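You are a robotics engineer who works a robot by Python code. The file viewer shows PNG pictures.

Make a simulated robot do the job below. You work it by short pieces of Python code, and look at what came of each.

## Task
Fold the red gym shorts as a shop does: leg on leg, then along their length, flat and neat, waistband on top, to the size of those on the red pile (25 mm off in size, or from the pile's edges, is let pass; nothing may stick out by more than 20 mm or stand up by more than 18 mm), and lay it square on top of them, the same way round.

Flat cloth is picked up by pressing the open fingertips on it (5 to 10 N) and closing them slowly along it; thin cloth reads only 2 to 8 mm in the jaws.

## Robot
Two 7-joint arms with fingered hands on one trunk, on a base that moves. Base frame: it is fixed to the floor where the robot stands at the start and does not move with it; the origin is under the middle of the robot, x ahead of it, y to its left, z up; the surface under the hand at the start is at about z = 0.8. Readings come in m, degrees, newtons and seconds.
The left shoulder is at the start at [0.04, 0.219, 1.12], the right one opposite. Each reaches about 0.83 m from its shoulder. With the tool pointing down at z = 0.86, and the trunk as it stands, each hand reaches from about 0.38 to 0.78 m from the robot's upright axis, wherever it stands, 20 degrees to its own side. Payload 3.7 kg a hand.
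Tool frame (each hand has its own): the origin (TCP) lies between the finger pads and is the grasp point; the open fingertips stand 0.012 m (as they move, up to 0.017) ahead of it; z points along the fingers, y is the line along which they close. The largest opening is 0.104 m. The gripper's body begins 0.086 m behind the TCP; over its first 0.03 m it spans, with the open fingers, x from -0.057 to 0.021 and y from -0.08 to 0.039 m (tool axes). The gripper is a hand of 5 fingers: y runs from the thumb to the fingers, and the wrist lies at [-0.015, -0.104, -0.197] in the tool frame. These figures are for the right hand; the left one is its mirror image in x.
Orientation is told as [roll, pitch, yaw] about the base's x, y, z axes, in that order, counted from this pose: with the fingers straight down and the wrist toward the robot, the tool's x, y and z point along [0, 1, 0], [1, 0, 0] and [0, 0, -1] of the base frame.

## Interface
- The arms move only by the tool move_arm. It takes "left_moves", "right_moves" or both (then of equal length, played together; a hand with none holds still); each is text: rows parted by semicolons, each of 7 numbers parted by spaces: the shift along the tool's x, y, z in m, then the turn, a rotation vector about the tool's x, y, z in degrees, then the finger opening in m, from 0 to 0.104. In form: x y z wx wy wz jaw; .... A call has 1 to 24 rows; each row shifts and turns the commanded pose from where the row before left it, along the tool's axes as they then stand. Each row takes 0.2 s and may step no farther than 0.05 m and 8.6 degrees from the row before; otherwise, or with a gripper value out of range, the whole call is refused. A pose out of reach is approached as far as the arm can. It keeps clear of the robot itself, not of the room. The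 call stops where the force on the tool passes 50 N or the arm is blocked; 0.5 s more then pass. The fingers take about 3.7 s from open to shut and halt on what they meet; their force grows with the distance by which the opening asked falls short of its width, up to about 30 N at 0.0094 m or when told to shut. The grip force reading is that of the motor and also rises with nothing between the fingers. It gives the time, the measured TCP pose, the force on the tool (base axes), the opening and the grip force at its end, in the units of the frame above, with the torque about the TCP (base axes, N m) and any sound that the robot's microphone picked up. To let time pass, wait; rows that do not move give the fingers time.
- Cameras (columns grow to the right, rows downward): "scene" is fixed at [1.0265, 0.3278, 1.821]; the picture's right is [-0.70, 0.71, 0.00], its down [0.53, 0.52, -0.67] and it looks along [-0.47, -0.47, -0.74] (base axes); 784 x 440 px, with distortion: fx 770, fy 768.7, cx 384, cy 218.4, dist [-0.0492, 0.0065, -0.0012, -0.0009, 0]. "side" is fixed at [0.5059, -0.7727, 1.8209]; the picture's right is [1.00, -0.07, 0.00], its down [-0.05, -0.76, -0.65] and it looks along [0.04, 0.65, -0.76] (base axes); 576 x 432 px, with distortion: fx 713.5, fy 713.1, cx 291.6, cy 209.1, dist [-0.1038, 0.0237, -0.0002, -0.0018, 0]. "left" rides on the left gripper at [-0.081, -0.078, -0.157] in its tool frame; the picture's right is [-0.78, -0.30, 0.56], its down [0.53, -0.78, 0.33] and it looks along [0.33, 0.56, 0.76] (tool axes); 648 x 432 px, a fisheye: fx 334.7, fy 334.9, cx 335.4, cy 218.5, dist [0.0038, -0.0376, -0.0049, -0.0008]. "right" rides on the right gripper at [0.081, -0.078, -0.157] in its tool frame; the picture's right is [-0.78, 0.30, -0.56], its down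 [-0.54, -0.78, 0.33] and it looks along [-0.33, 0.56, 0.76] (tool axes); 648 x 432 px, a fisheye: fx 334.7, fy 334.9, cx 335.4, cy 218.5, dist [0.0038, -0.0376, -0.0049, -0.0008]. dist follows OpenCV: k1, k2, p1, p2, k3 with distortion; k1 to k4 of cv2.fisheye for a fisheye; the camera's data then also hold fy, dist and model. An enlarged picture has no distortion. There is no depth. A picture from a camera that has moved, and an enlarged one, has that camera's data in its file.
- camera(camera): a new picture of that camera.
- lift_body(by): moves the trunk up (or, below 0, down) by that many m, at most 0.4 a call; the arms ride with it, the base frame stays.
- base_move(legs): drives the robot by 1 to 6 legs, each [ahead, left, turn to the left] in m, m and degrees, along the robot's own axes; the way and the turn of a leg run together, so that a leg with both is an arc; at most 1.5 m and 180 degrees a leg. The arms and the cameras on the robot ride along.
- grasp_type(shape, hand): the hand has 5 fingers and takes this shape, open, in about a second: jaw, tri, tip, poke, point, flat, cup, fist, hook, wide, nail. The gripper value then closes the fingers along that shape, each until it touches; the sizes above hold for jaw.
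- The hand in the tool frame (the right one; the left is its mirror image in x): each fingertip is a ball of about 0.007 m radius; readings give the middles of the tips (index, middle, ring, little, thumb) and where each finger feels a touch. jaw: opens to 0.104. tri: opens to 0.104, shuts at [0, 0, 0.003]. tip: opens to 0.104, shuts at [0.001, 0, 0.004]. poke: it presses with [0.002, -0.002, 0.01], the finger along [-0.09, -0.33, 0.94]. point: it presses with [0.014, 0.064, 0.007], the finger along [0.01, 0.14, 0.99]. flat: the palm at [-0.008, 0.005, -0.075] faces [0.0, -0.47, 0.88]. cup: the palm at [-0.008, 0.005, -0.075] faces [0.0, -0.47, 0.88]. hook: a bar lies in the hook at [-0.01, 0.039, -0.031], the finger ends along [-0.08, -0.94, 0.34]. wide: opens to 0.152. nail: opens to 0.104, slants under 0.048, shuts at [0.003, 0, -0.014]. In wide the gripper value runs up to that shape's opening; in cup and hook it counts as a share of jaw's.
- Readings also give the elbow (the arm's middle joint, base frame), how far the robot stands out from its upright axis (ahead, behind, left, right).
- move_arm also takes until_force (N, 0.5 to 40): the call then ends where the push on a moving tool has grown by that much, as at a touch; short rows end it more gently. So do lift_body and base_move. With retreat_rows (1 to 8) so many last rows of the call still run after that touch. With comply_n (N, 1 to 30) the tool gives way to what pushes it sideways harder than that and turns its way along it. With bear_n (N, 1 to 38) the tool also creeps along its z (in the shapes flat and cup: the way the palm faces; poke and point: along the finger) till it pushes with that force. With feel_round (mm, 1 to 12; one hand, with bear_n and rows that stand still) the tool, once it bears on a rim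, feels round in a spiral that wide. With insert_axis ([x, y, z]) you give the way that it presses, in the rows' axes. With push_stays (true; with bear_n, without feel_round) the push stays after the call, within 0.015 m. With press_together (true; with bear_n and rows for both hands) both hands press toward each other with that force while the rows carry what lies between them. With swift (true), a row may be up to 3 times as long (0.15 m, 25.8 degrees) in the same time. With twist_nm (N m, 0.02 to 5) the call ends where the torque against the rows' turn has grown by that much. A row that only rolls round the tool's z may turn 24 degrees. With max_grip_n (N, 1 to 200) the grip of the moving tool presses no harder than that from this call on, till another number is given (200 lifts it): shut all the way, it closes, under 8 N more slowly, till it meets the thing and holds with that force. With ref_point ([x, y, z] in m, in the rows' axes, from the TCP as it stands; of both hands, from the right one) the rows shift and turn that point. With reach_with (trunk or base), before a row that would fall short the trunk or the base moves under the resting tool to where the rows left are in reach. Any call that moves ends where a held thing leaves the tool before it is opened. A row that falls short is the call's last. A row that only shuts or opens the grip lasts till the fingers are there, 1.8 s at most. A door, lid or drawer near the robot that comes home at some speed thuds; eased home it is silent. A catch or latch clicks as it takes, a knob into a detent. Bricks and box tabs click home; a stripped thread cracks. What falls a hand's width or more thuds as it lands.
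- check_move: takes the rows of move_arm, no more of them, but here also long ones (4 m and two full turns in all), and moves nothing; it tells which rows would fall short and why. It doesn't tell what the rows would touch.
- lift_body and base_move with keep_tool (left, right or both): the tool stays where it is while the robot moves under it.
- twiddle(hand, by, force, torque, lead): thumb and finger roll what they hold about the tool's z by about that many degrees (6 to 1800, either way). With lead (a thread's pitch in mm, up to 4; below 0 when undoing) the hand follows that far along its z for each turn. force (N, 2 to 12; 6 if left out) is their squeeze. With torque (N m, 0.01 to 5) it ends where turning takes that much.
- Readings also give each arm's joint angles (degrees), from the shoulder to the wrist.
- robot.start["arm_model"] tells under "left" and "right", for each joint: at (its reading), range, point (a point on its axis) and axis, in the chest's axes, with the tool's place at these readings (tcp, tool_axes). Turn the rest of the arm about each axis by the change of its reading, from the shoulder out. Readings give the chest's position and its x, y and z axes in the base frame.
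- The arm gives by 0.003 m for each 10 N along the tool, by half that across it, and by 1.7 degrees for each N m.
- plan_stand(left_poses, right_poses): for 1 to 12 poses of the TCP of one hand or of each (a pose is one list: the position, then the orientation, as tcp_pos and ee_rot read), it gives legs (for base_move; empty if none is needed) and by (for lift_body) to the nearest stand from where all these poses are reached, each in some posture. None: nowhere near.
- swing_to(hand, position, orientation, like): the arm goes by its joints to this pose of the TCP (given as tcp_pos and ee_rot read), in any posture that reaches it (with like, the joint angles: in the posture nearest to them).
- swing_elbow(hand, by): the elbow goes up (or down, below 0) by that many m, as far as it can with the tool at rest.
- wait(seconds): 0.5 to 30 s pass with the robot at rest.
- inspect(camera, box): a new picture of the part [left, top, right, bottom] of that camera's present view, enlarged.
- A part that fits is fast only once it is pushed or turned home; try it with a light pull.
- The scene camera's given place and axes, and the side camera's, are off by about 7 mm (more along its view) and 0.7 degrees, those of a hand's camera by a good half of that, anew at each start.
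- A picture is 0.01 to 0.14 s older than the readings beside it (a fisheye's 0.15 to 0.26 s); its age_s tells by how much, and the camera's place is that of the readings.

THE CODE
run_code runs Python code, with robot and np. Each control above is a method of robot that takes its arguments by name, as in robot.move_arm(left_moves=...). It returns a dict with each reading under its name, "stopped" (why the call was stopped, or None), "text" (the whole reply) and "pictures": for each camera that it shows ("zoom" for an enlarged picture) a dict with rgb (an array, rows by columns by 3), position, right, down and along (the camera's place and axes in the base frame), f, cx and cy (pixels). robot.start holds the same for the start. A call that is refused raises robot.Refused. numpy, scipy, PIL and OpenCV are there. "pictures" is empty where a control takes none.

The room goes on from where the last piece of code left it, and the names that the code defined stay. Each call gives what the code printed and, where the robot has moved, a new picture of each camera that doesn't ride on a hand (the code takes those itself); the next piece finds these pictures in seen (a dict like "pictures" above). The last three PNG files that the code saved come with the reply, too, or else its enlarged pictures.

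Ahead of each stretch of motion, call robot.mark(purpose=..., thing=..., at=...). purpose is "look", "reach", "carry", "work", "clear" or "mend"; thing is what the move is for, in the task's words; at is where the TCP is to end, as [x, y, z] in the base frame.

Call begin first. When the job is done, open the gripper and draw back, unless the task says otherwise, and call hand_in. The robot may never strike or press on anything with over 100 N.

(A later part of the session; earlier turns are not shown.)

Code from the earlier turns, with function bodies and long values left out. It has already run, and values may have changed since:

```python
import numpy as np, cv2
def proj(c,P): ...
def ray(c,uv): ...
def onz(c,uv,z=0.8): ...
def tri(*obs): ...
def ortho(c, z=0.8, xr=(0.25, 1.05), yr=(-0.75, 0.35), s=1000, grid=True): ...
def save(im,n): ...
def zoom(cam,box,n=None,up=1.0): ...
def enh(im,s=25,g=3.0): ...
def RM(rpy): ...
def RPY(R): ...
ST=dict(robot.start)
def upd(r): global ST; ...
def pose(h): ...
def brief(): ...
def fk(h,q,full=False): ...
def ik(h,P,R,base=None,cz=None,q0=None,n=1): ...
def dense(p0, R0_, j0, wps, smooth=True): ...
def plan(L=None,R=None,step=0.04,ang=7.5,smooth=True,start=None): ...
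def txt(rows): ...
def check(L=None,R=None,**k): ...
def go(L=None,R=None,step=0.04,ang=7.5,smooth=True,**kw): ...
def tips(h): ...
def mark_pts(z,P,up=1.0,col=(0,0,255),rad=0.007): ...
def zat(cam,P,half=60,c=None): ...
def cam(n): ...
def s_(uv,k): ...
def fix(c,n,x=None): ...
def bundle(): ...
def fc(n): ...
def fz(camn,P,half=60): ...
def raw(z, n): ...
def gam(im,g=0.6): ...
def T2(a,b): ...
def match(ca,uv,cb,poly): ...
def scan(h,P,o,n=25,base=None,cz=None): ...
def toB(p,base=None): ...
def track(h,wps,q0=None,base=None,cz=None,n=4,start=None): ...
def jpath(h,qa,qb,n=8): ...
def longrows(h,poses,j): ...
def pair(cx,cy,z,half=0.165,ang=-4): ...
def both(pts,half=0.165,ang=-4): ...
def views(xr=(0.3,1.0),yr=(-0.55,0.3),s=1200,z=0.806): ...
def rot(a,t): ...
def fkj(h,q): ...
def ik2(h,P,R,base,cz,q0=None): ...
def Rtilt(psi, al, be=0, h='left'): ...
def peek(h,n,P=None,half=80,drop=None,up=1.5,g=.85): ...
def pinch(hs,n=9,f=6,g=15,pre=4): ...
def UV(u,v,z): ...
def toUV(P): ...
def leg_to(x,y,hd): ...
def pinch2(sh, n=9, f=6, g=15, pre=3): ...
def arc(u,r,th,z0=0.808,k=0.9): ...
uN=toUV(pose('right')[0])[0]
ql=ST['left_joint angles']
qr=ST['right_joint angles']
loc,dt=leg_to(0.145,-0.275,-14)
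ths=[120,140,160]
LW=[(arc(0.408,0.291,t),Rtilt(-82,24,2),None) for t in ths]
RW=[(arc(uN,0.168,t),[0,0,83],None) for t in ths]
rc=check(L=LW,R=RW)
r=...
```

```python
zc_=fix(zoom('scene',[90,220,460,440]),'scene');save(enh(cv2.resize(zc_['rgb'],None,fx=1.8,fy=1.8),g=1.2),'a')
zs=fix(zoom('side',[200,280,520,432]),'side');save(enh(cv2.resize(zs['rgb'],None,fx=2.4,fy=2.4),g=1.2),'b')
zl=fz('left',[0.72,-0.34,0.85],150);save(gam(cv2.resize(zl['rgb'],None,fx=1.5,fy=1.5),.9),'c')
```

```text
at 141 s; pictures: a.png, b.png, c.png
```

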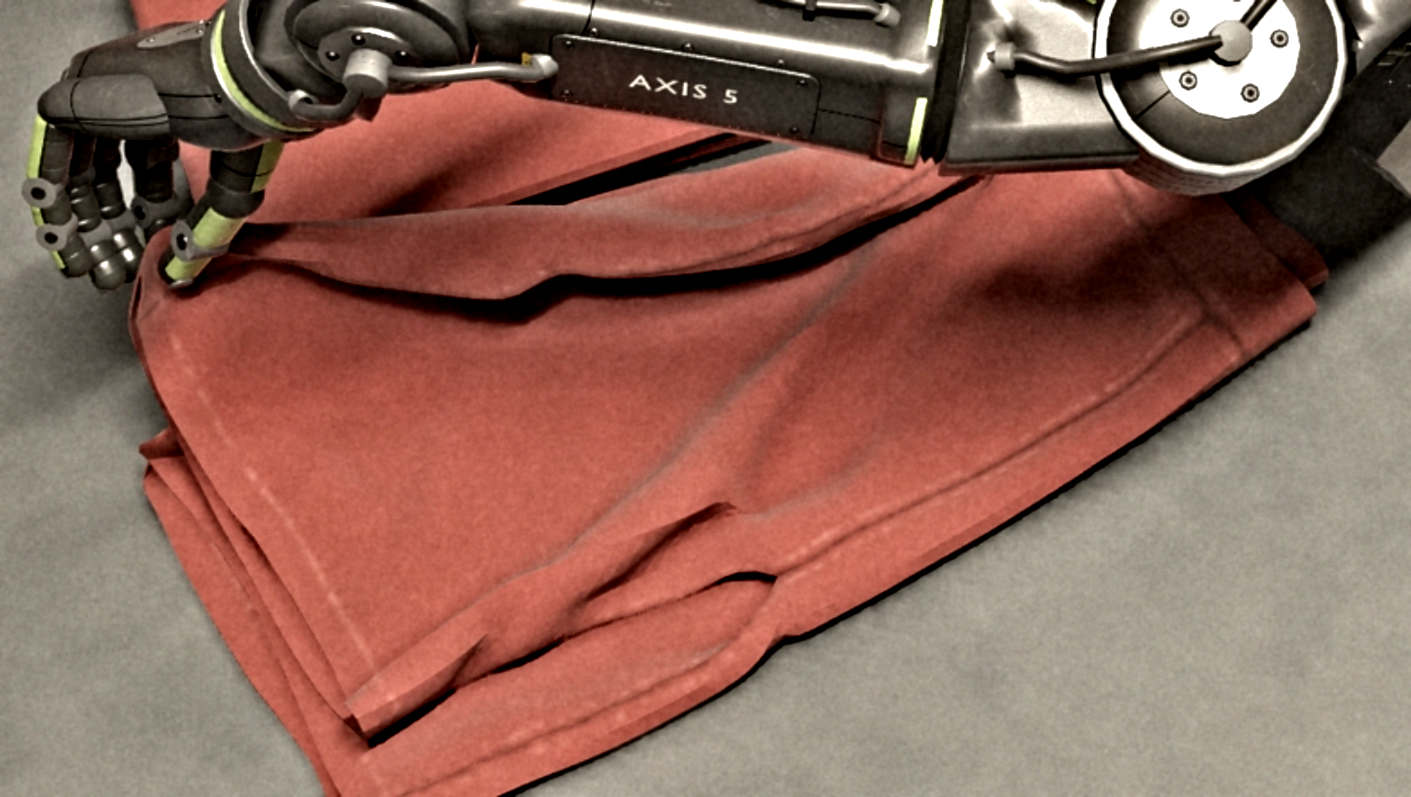

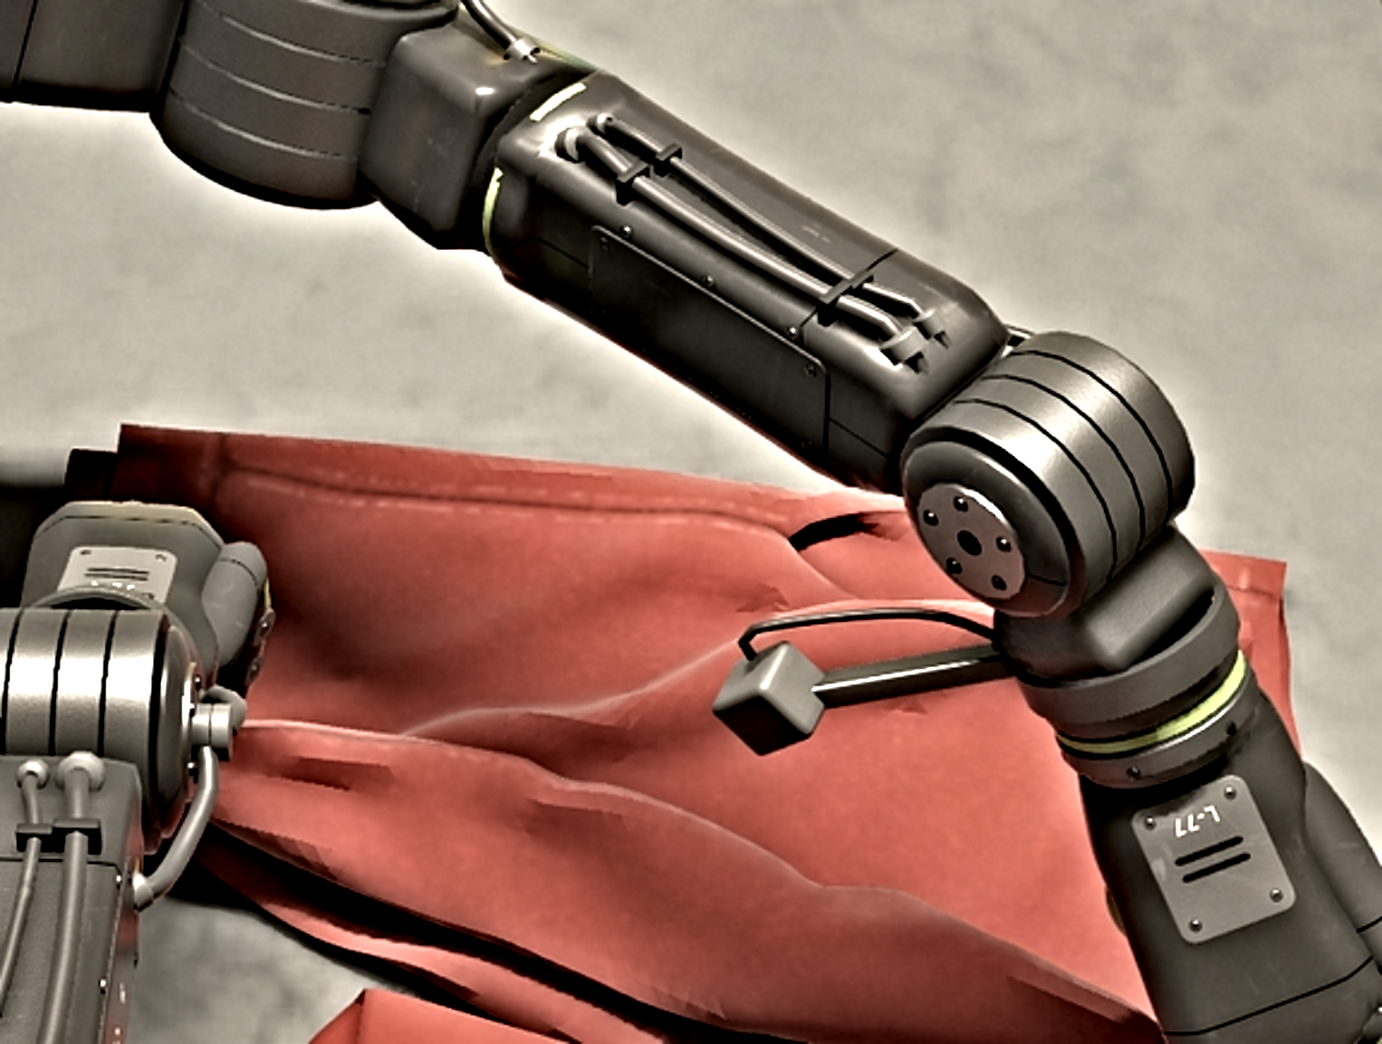

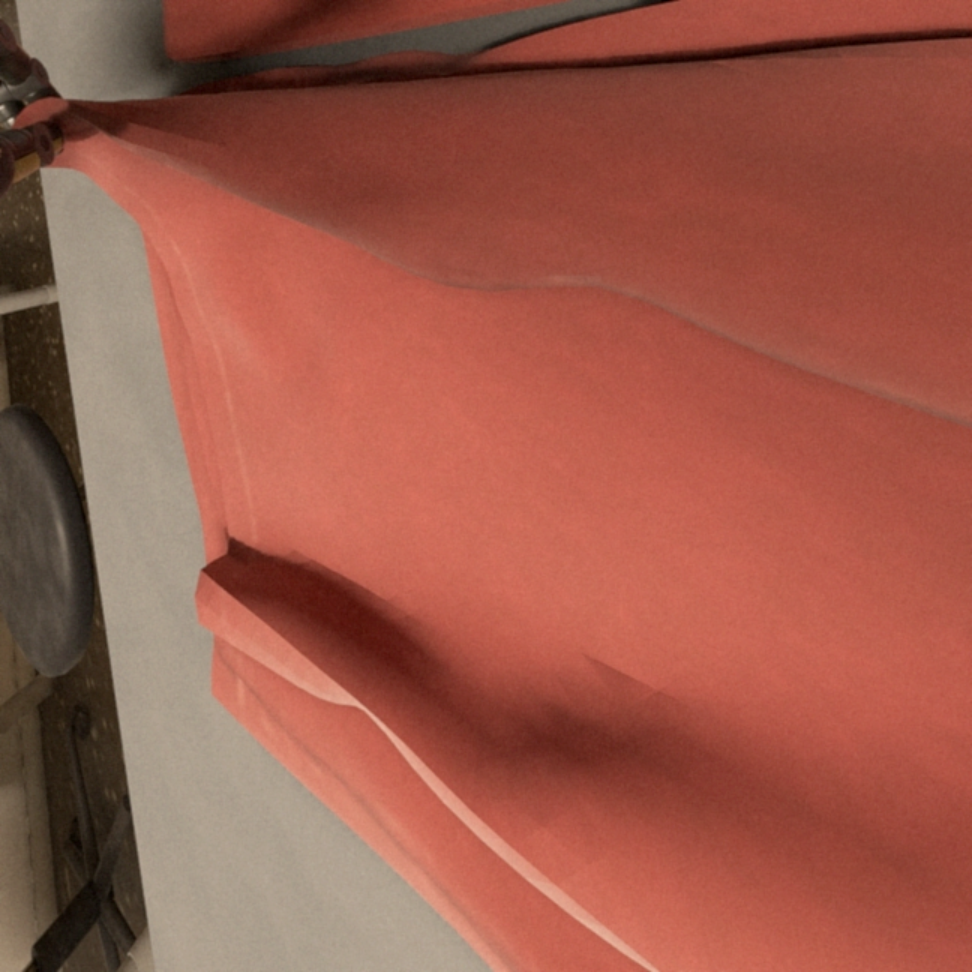

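```python
robot.mark(purpose='mend',thing='red gym shorts (top half pulled past the centre seam)',at=UV(0.408,0.015,1.085).round(3).tolist())
far=[(-0.18,0.965),(-0.08,1.045),(0.02,1.085)];near=[(-0.11,0.895),(-0.05,0.945),(0.005,0.966)]
LW=[(UV(0.408,v,z),Rtilt(-82,24,2),None) for v,z in far];RW=[(UV(uN,v,z),[0,0,83],None) for v,z in near]
rc=check(L=LW,R=RW)
if 'every row' in rc['text']:
    r=go(L=LW,R=RW,step=0.03,ang=5);brief()
    zc_=fix(zoom('scene',[90,220,500,440]),'scene');save(enh(cv2.resize(zc_['rgb'],None,fx=1.8,fy=1.8),g=1.2),'a')
    zs=fix(zoom('side',[200,200,530,432]),'side');save(enh(cv2.resize(zs['rgb'],None,fx=2.2,fy=2.2),g=1.2),'b')
```

```text
9 rows: every row is in reach
left fingertips at the last pose, as now bent (base frame): [[0.836, -0.134, 1.079], [0.851, -0.13, 1.086], [0.863, -0.123, 1.096], [0.873, -0.123, 1.114], [0.838, -0.119, 1.083]]
right fingertips at the last pose, as now bent (base frame): [[0.457, -0.081, 0.961], [0.474, -0.089, 0.963], [0.491, -0.094, 0.965], [0.506, -0.094, 0.978], [0.461, -0.095, 0.966]]
t 143.6 stopped: None base [0.1233, -0.2707, -13.9] chest [0.1289, -0.2708, 1.1285]
left [0.8387, -0.1232, 1.0849] [24.0, -1.8, -83.0] F [-0.4, 0.2, -0.1] w 0.0016 g 8.5 q [87.0, 39.4, -47.7, 55.5, 85.7, -81.9, -64.6]
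right [0.4625, -0.0926, 0.9656] [0.1, 0.1, 82.8] F [0.5, 0.0, -0.2] w 0.0028 g 16.1 q [99.6, -10.9, -91.7, 90.3, 96.1, -49.5, 5.2]
at 145 s; pictures: scene, side, a.png, b.png
```

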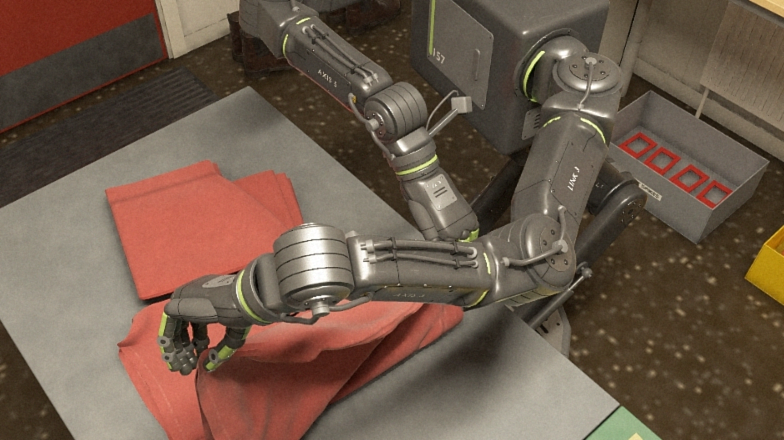

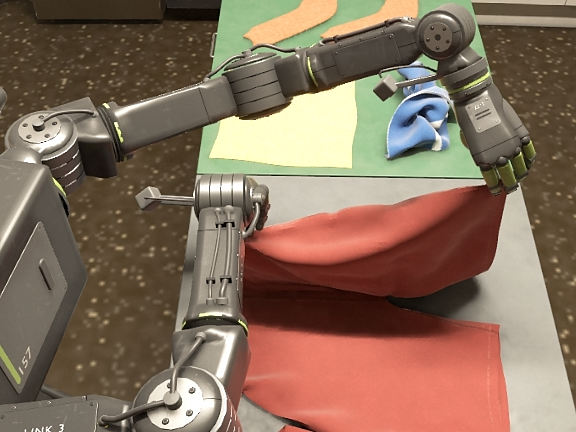

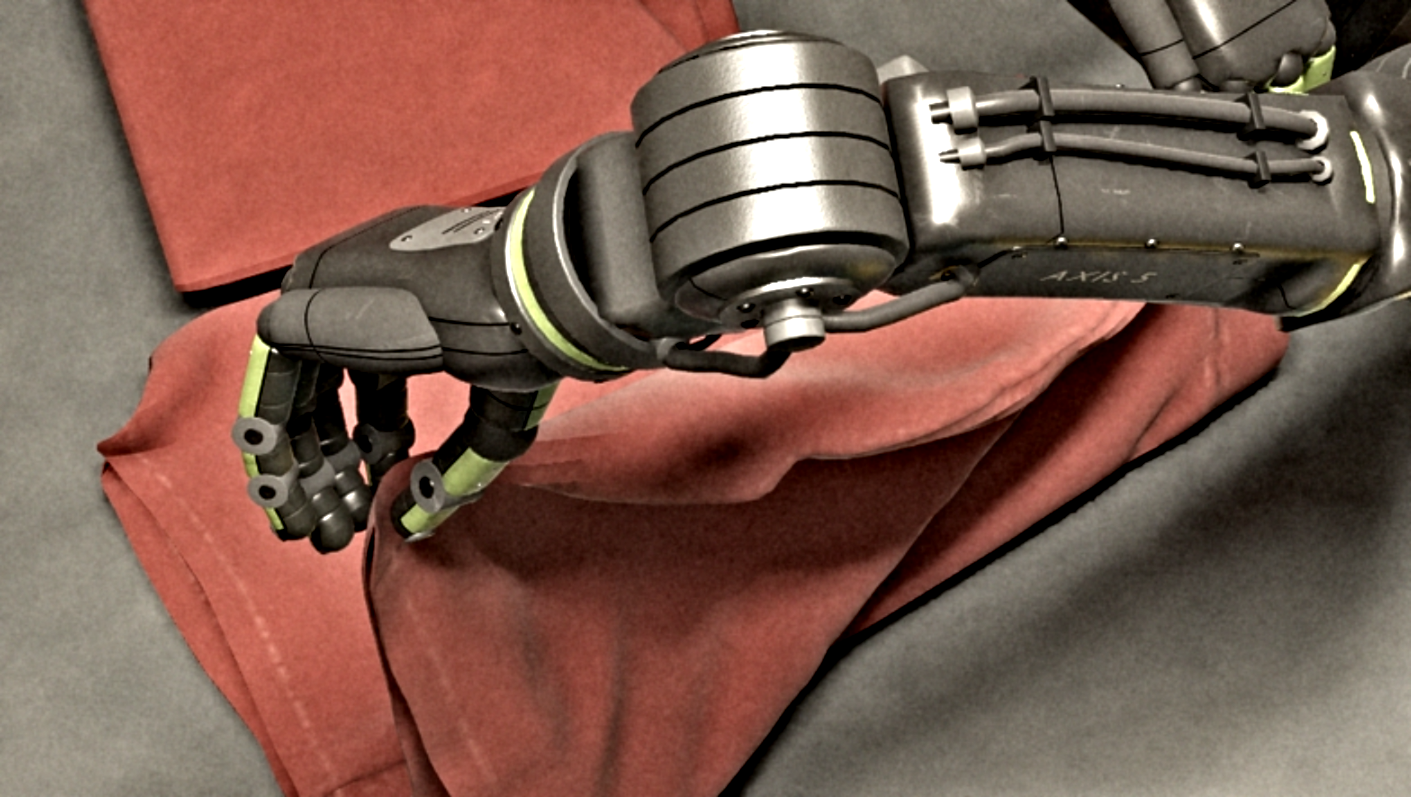

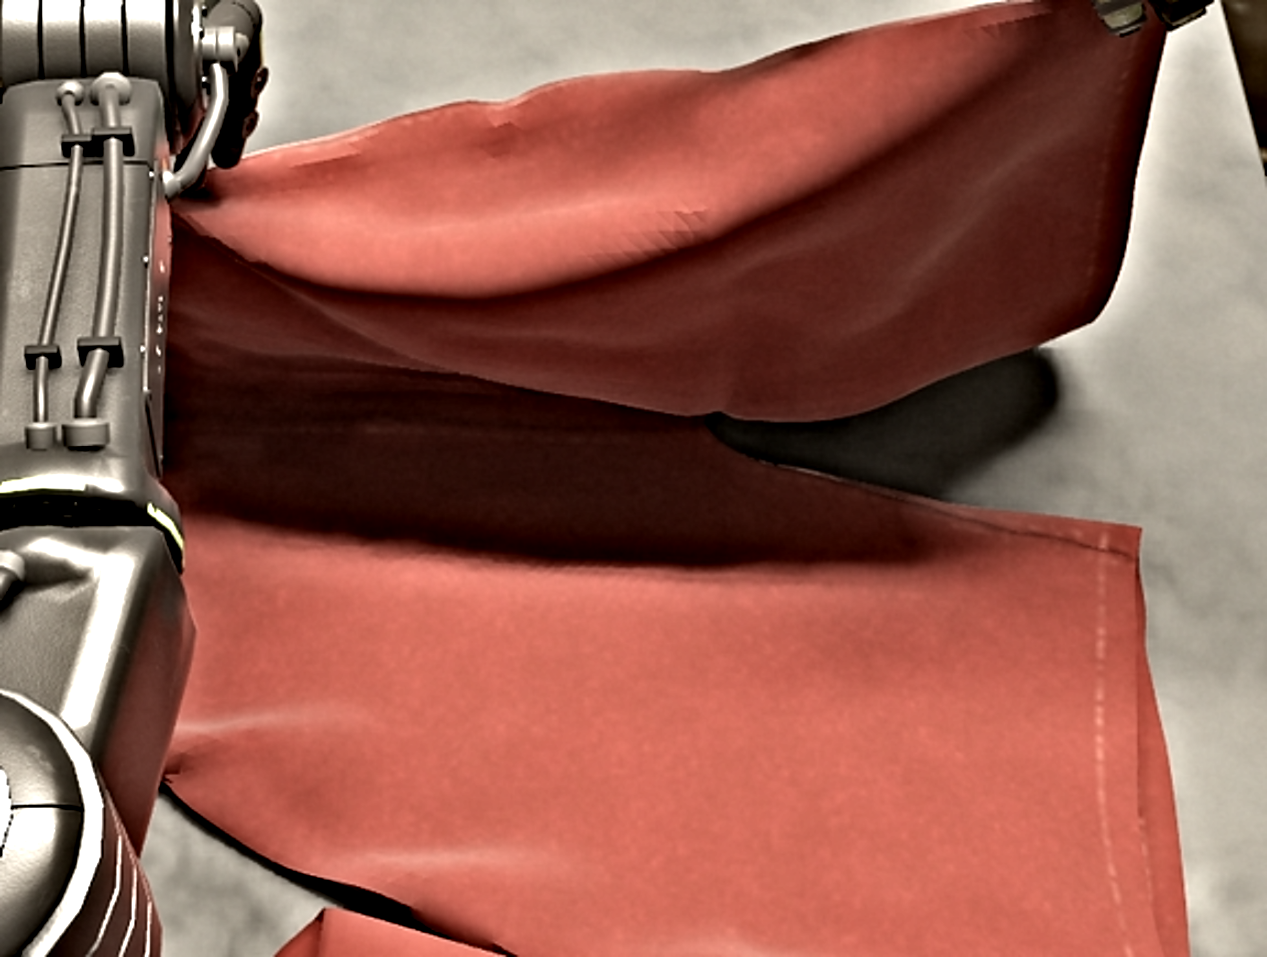

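```python
robot.mark(purpose='work',thing='red gym shorts (fold leg on leg)',at=UV(0.424,-0.278,0.83).round(3).tolist())
r=go(L=[(UV(0.423,0.005,1.087),Rtilt(-82,24,-2),None)],R=[(UV(uN-0.002,0.0,0.967),[0,-4,83],None)],step=0.005,ang=2);brief()
zs=fix(zoom('side',[200,200,530,432]),'side');save(enh(cv2.resize(zs['rgb'],None,fx=2.2,fy=2.2),g=1.2),'b')
```

```text
t 146.8 stopped: None base [0.1233, -0.2707, -13.9] chest [0.1288, -0.2708, 1.1285]
left [0.852, -0.1411, 1.0865] [24.2, 1.6, -80.9] F [-1.1, 0.6, -0.6] w 0.0016 g 7.9 q [90.2, 34.3, -50.5, 50.2, 81.3, -81.8, -63.4]
right [0.4612, -0.0988, 0.9668] [-0.3, -3.9, 83.3] F [0.7, -0.2, -0.2] w 0.0028 g 16.1 q [98.1, -7.4, -91.6, 94.4, 93.5, -46.0, 5.9]
at 147 s; pictures: scene, side, b.png
```

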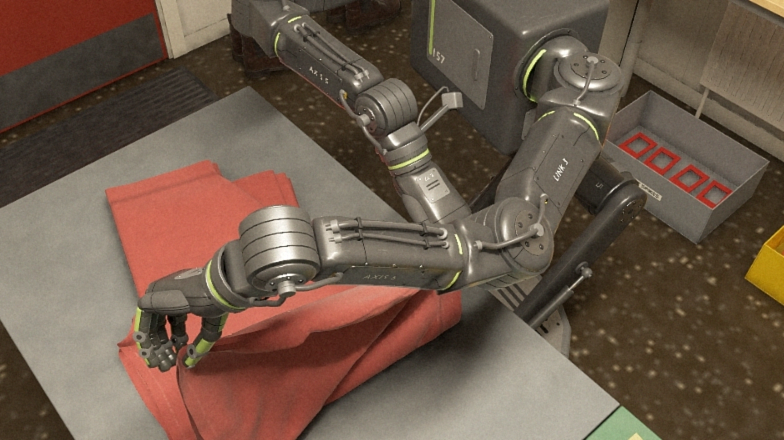

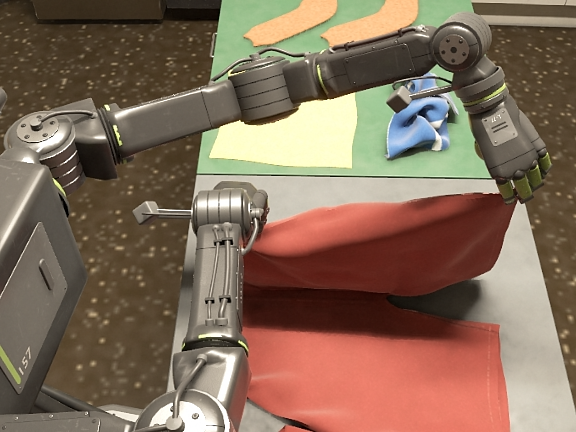

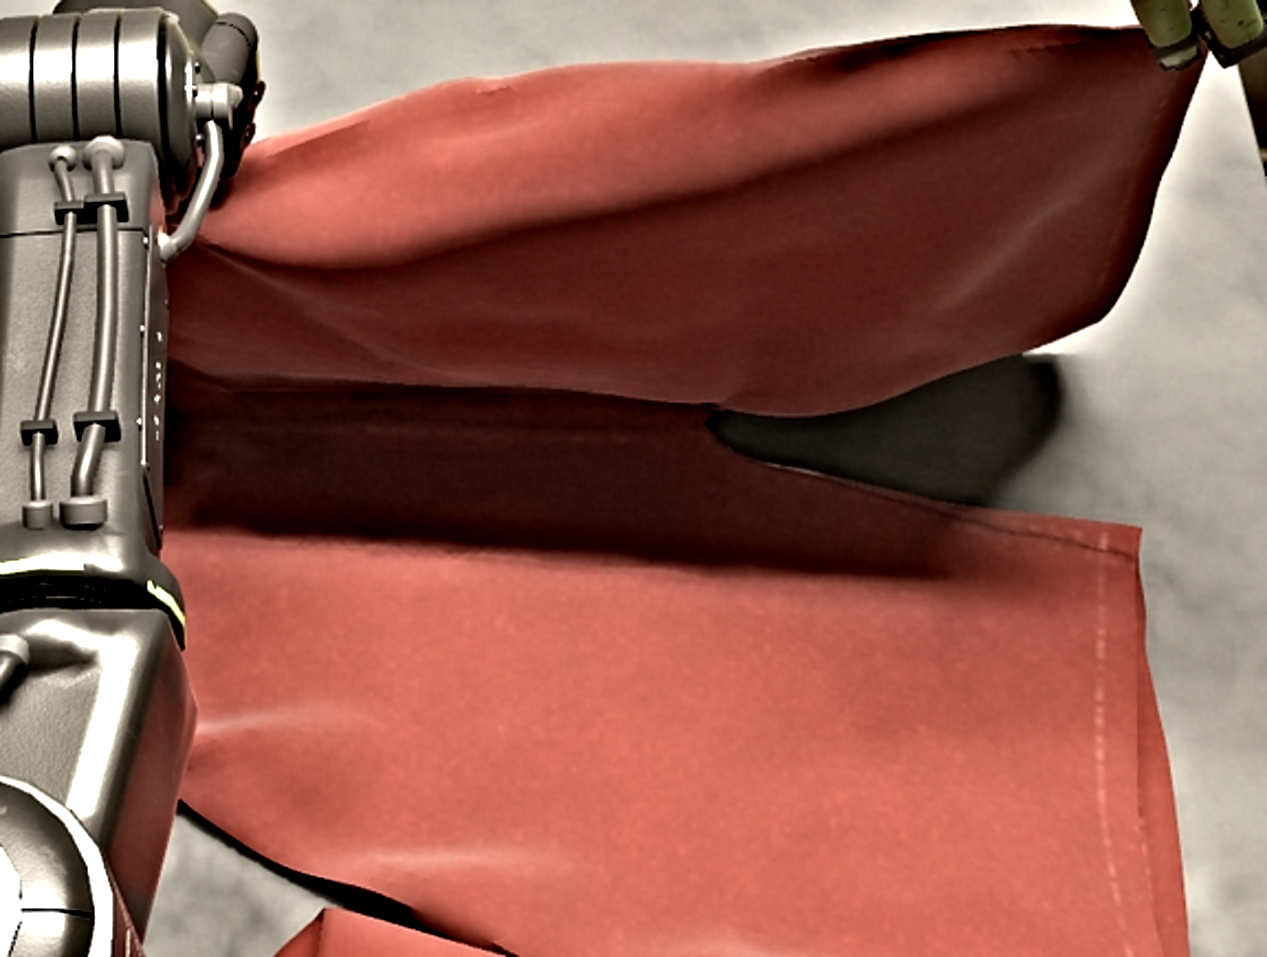

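```python
far=[(0.426,-0.07,1.035,-6),(0.428,-0.145,0.962,-12),(0.427,-0.215,0.893,-18),(0.425,-0.256,0.853,-22)]
near=[(-0.04,0.94,-8),(-0.085,0.897,-14),(-0.125,0.86,-20),(-0.149,0.839,-24)]
LW=[(UV(u,v,z),Rtilt(-80,26,b),None) for u,v,z,b in far];RW=[(UV(0.029,v,z),[0,p,83],None) for v,z,p in near]
rc=check(L=LW,R=RW)
if 'every row' in rc['text']:
    r=go(L=LW,R=RW,step=0.022,ang=5);brief()
    zc_=fix(zoom('scene',[90,220,460,440]),'scene');save(enh(cv2.resize(zc_['rgb'],None,fx=1.8,fy=1.8),g=1.2),'a')
    zs=fix(zoom('side',[200,280,520,432]),'side');save(enh(cv2.resize(zs['rgb'],None,fx=2.4,fy=2.4),g=1.2),'b')
    Lc=fc('left');Rc=fc('right');save(gam(np.hstack([Lc['rgb'],Rc['rgb']]),.85),'c')
```

```text
9 rows: left hand would fall short: row 9 (row 9: joint 4 at its end (1 is at the shoulder); short by 0.006 m and 0.0 degrees; no clear posture reaches the last pose from here; it does with the base 0.1 m ahead and 0.0 to the left; it does with the tool turned by [10.0, -27.0, -10.0] degrees about the base axes; with reach_with the robot looks for a place from which the rows are in reach)
left fingertips at the last pose, as now bent (base frame): [[0.822, -0.408, 0.844], [0.837, -0.404, 0.851], [0.848, -0.398, 0.864], [0.859, -0.403, 0.88], [0.821, -0.395, 0.853]]
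right fingertips at the last pose, as now bent (base frame): [[0.437, -0.233, 0.839], [0.454, -0.241, 0.838], [0.471, -0.247, 0.839], [0.485, -0.252, 0.852], [0.441, -0.248, 0.838]]
at 148 s; pictures: scene, side
```

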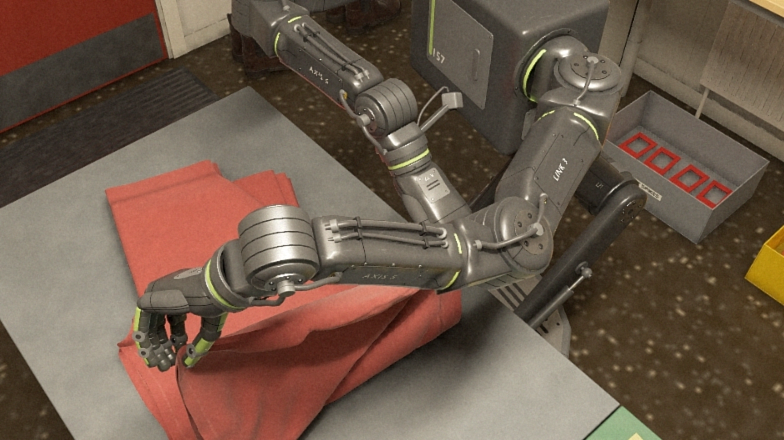

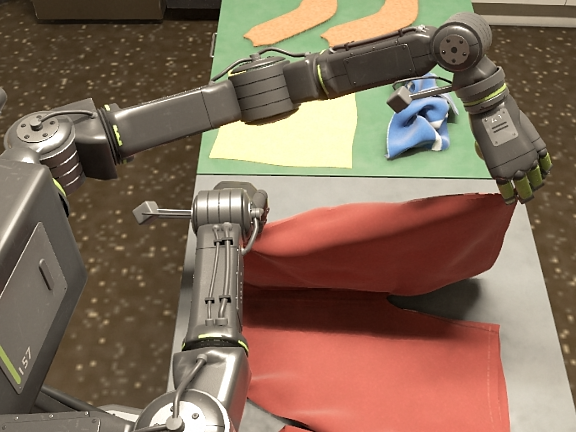

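```python
far=[(0.426,-0.07,1.035,-4),(0.428,-0.145,0.962,-7),(0.427,-0.215,0.893,-10),(0.425,-0.256,0.853,-12)]
LW=[(UV(u,v,z),Rtilt(-80+3*i,26+2*i,b),None) for i,(u,v,z,b) in enumerate(far)]
rc=check(L=LW+[(UV(0.425,-0.28,0.828),None,None)],R=RW+[(UV(0.029,-0.163,0.826),None,None)])
if 'every row' in rc['text']:
    r=go(L=LW,R=RW,step=0.022,ang=5);brief()
    zc_=fix(zoom('scene',[90,220,460,440]),'scene');save(enh(cv2.resize(zc_['rgb'],None,fx=1.8,fy=1.8),g=1.2),'a')
    zs=fix(zoom('side',[200,280,520,432]),'side');save(enh(cv2.resize(zs['rgb'],None,fx=2.4,fy=2.4),g=1.2),'b')
    Lc=fc('left');Rc=fc('right');save(gam(np.hstack([Lc['rgb'],Rc['rgb']]),.85),'c')
```

```text
10 rows: every row is in reach
left fingertips at the last pose, as now bent (base frame): [[0.821, -0.432, 0.82], [0.834, -0.427, 0.829], [0.843, -0.419, 0.842], [0.852, -0.42, 0.86], [0.818, -0.418, 0.827]]
right fingertips at the last pose, as now bent (base frame): [[0.436, -0.247, 0.826], [0.453, -0.255, 0.826], [0.469, -0.261, 0.826], [0.484, -0.266, 0.839], [0.44, -0.262, 0.825]]
t 152.3 stopped: None base [0.1233, -0.2707, -13.9] chest [0.1279, -0.2735, 1.1309]
left [0.8228, -0.4001, 0.8524] [32.8, 10.1, -64.5] F [-0.8, 0.7, -0.1] w 0.0016 g 8.0 q [74.0, 1.9, -71.1, 43.6, 42.7, -56.8, -18.5]
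right [0.4428, -0.2464, 0.8388] [-0.2, -24.3, 83.1] F [1.4, -0.6, 0.5] w 0.0028 g 15.9 q [76.1, 28.4, -105.4, 114.4, 90.8, -15.6, -24.4]
at 153 s; pictures: scene, side, a.png, b.png, c.png
```

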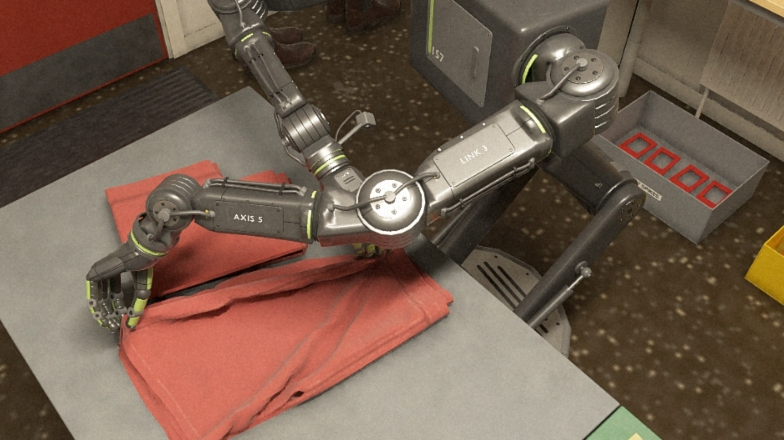

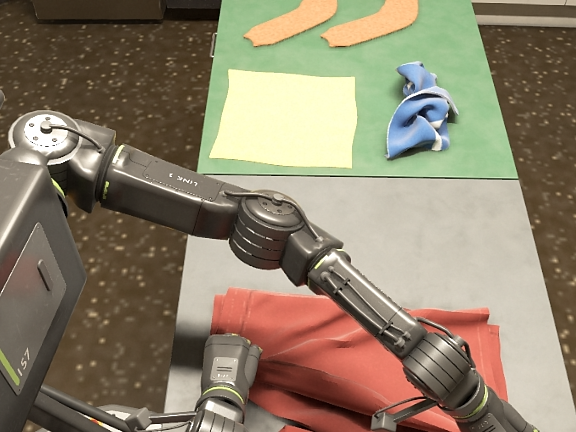

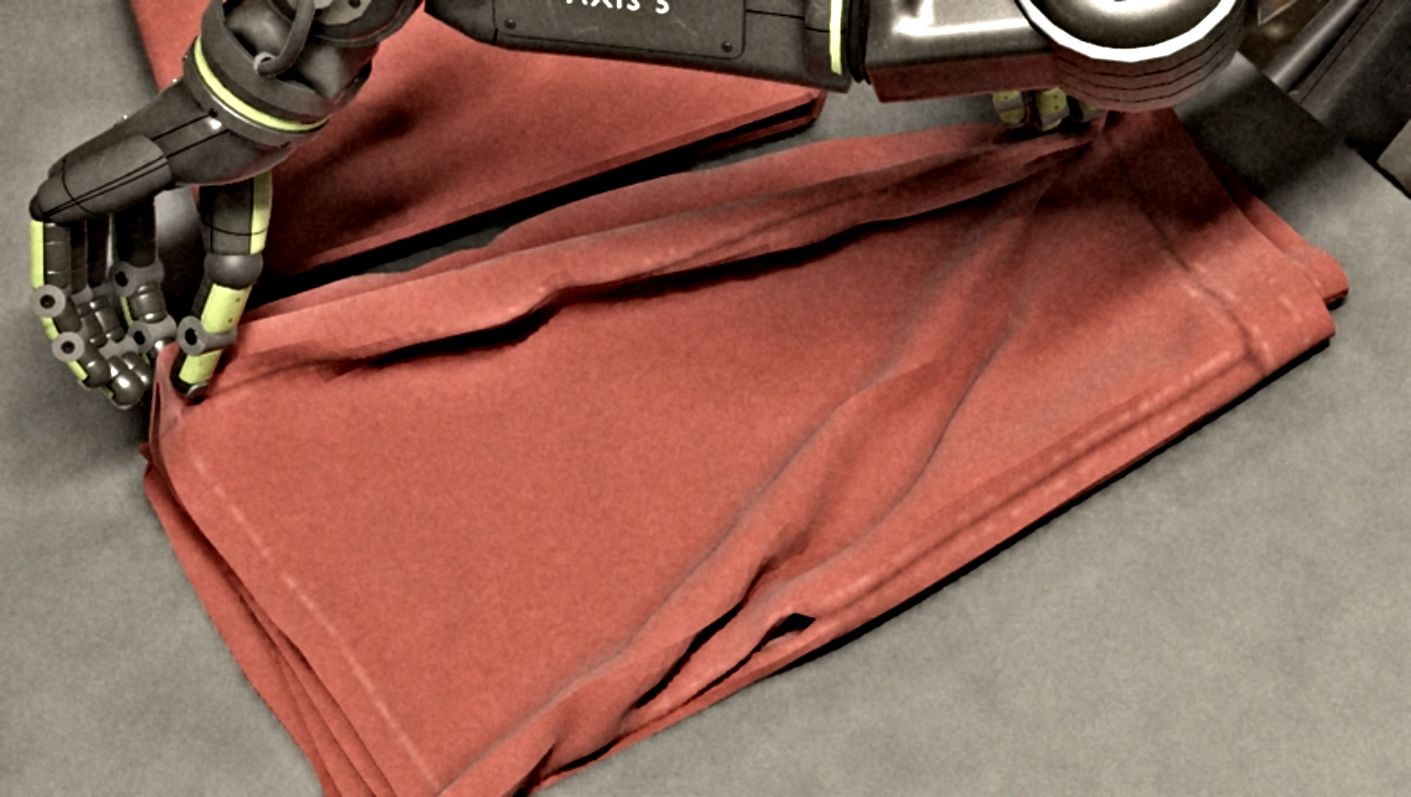

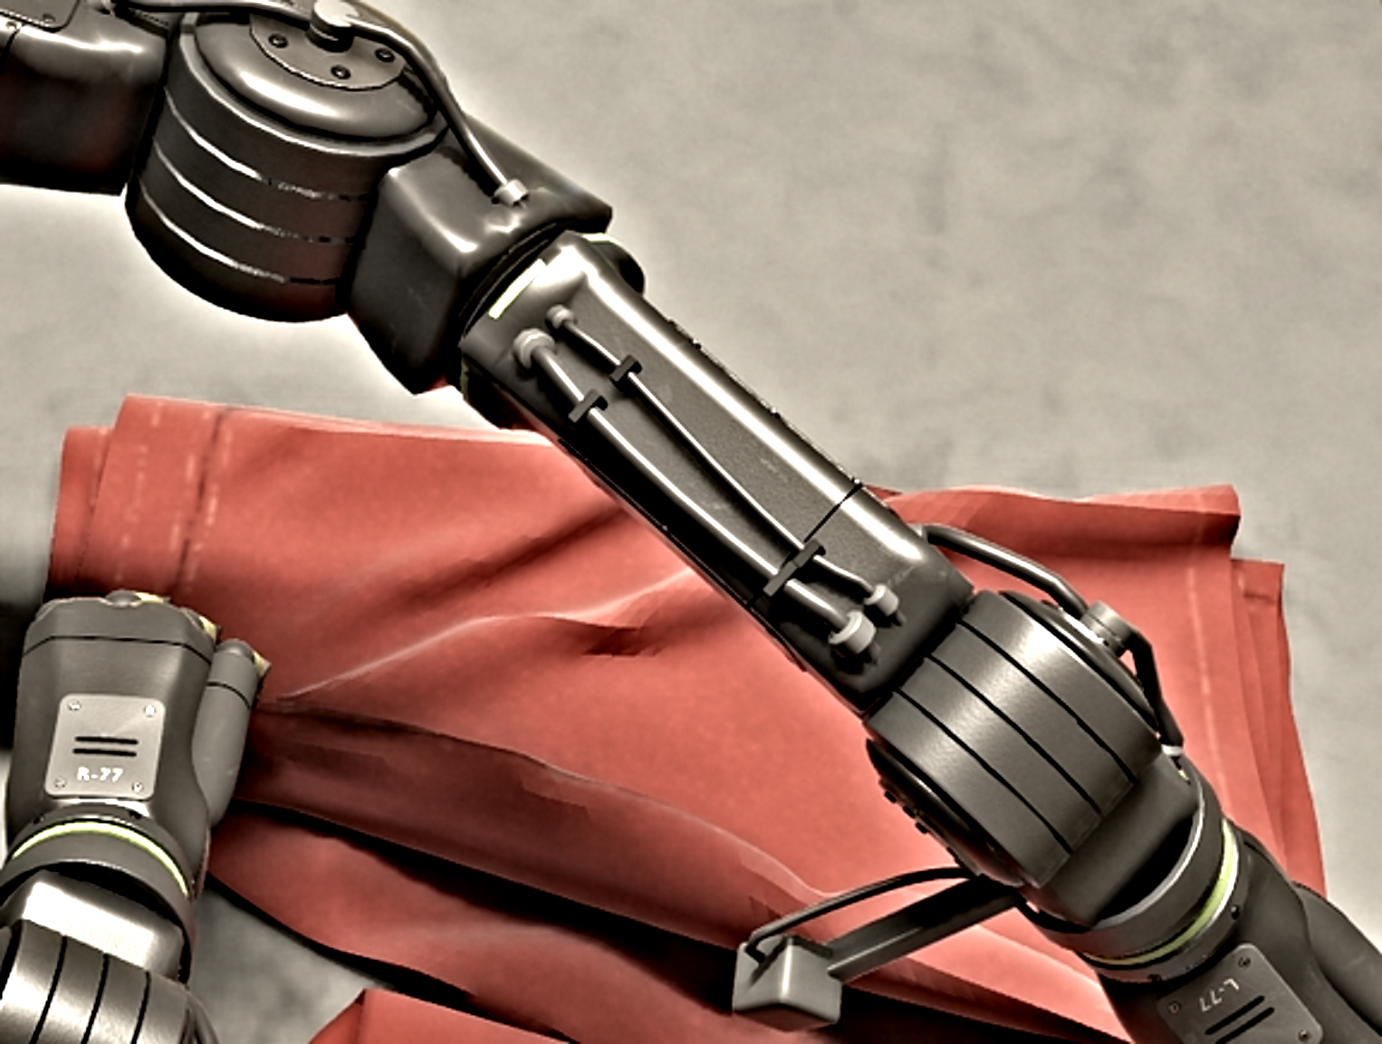

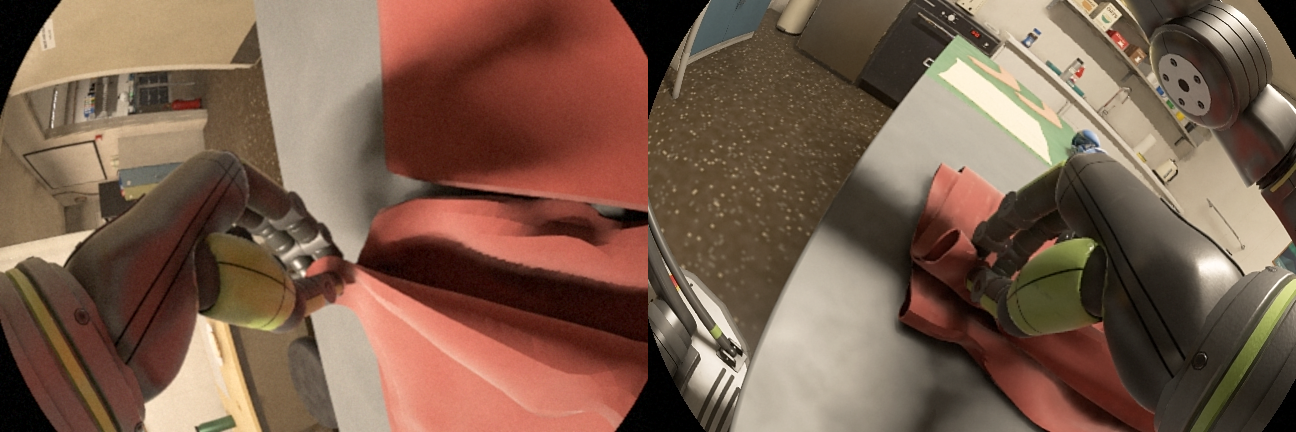

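```python
r=go(L=[(UV(0.424,-0.281,0.829),None,None)],R=[(UV(0.028,-0.167,0.829),None,None)],step=0.008);brief()
zr=peek('right','a',None,110)
robot.mark(purpose='clear',thing='side edge of the red gym shorts',at=UV(0.424,-0.29,0.88).round(3).tolist())
pl,pr=pose('left')[0],pose('right')[0]
r=go(L=[(pl+[0,-0.002,0.004],None,0.026)],R=[(pr+[0,-0.003,0.003],None,0.026)],step=0.0009)
r=go(L=[(pl+[0.0,-0.006,0.035],None,0.035)],R=[(pr+[0,-0.016,0.03],None,0.035)],step=0.012);brief()
zc_=fix(zoom('scene',[90,220,460,440]),'scene');save(enh(cv2.resize(zc_['rgb'],None,fx=1.8,fy=1.8),g=1.2),'b')
Lc=fc('left');Rc=fc('right');save(gam(np.hstack([Lc['rgb'],Rc['rgb']]),.85),'c')
```

```text
t 154.7 stopped: None base [0.1233, -0.2707, -13.9] chest [0.128, -0.274, 1.1297]
left [0.8188, -0.4256, 0.8295] [32.7, 10.3, -64.6] F [-1.0, 1.4, 0.1] w 0.0016 g 8.0 q [75.2, -4.6, -77.6, 33.0, 47.4, -51.1, -18.3]
right [0.4392, -0.2639, 0.8289] [-0.1, -24.3, 83.1] F [1.6, 0.0, 1.1] w 0.0028 g 15.5 q [73.6, 31.8, -104.3, 114.9, 95.5, -16.8, -32.2]
t 158.9 stopped: None base [0.1233, -0.2707, -13.9] chest [0.1278, -0.2743, 1.1299]
left [0.8182, -0.431, 0.8647] [32.7, 10.4, -64.6] F [-0.2, 0.6, -0.1] w 0.0332 g 0.1 q [79.5, -3.9, -80.9, 35.5, 52.1, -53.9, -17.1]
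right [0.4396, -0.2789, 0.8585] [-0.1, -24.3, 83.1] F [0.5, -0.3, 0.7] w 0.0352 g 0.0 q [76.9, 35.1, -102.5, 118.1, 100.3, -19.3, -33.6]
at 159 s; pictures: scene, side, a.png, b.png, c.png
```

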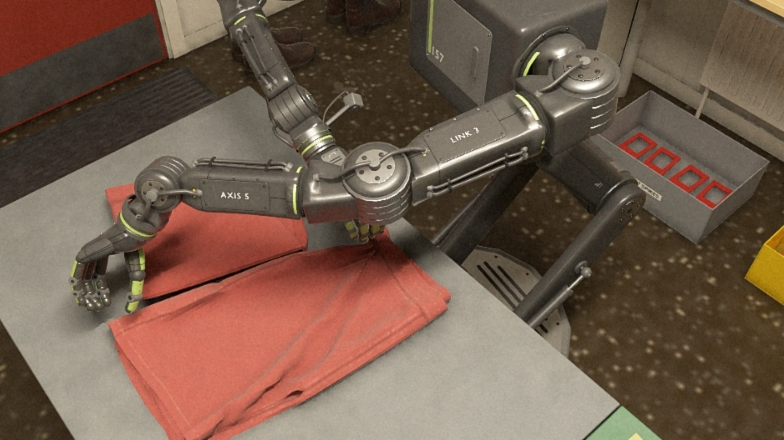

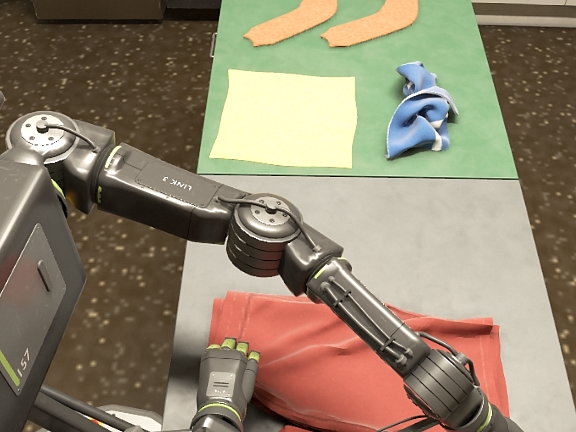

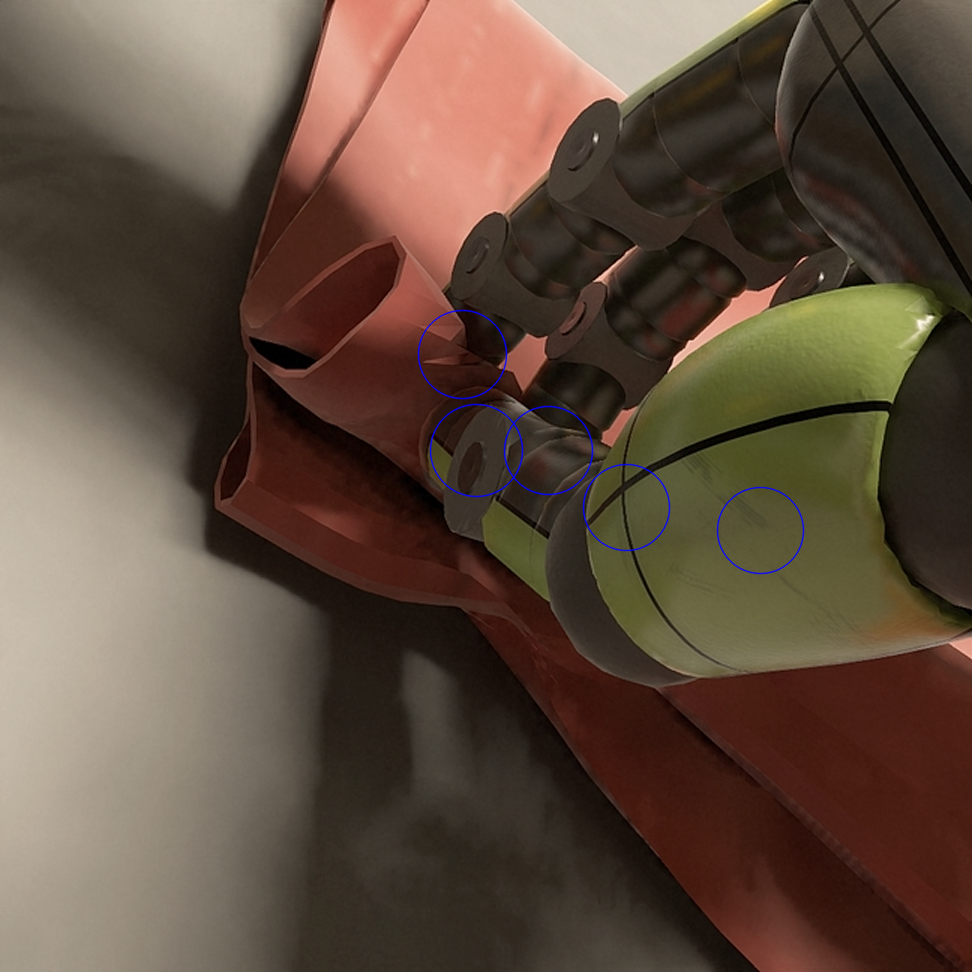

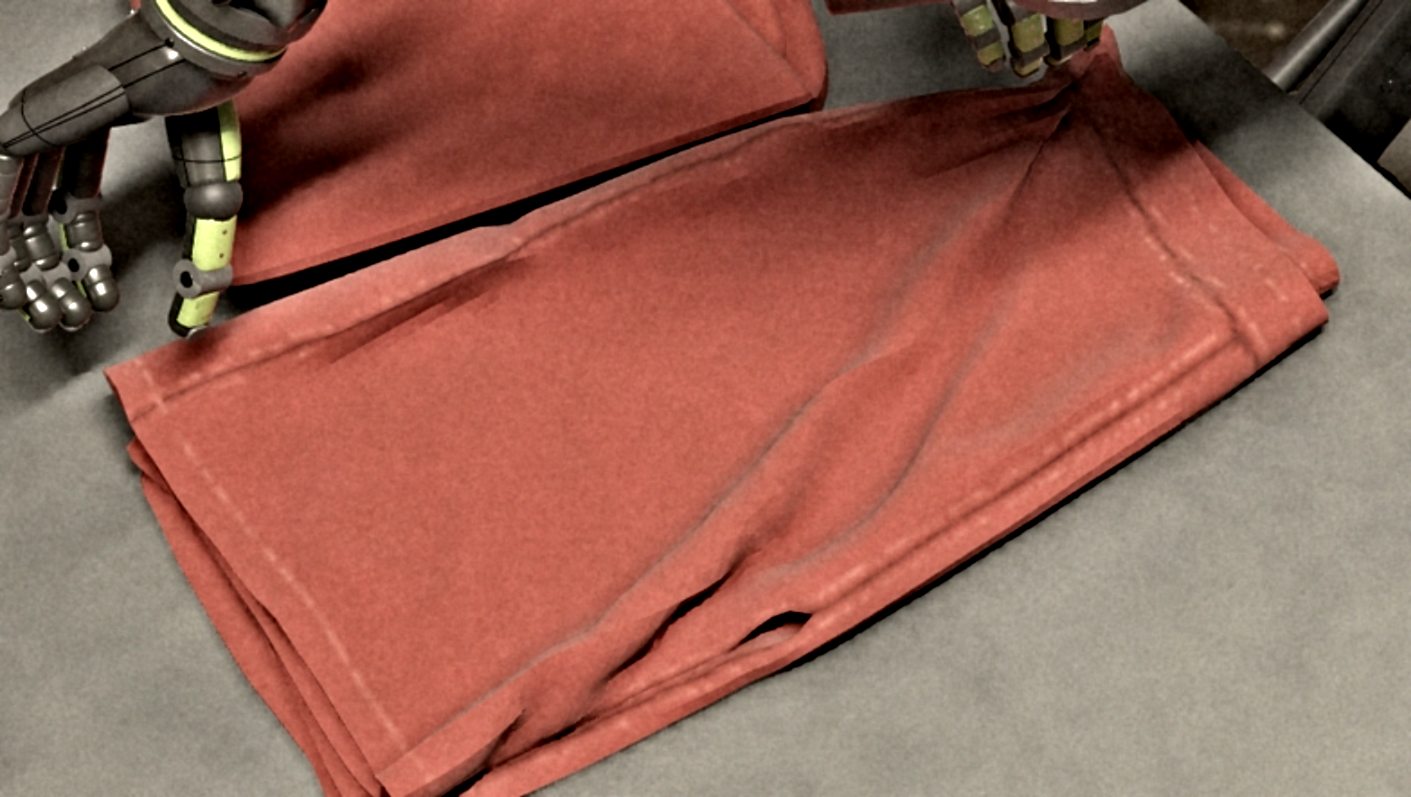

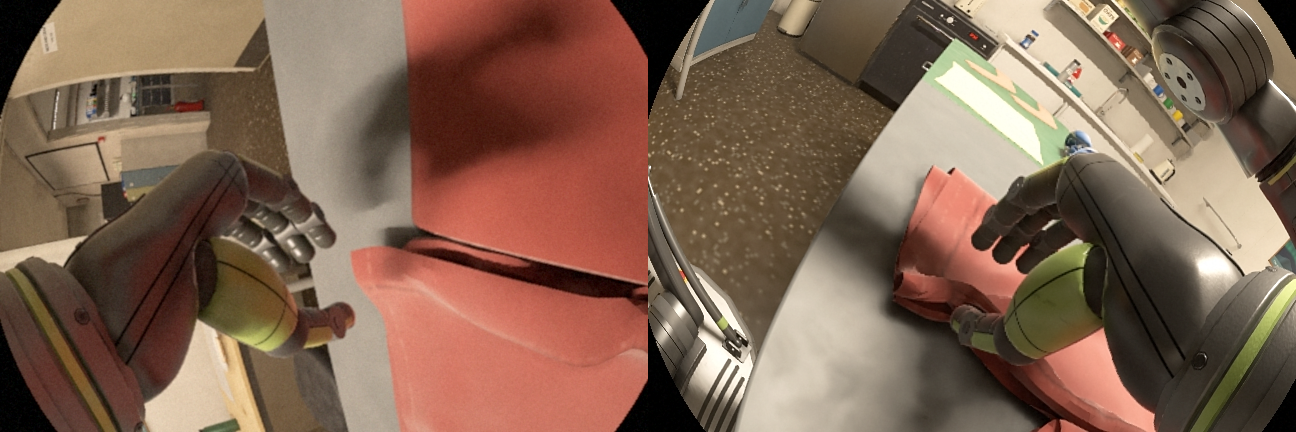

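```python
zc_=fix(zoom('scene',[90,220,460,440]),'scene');save(ortho(zc_,0.812,(0.36,0.94),(-0.5,-0.05),1800),'a')
zs=fix(zoom('side',[360,290,520,400]),'side');save(enh(cv2.resize(zs['rgb'],None,fx=2,fy=2),g=1.2),'b')
zr=fz('right',[0.43,-0.2,0.81],150);save(gam(cv2.resize(zr['rgb'],None,fx=1.7,fy=1.7),.8),'c')
```

```text
at 159 s; pictures: a.png, b.png, c.png
```

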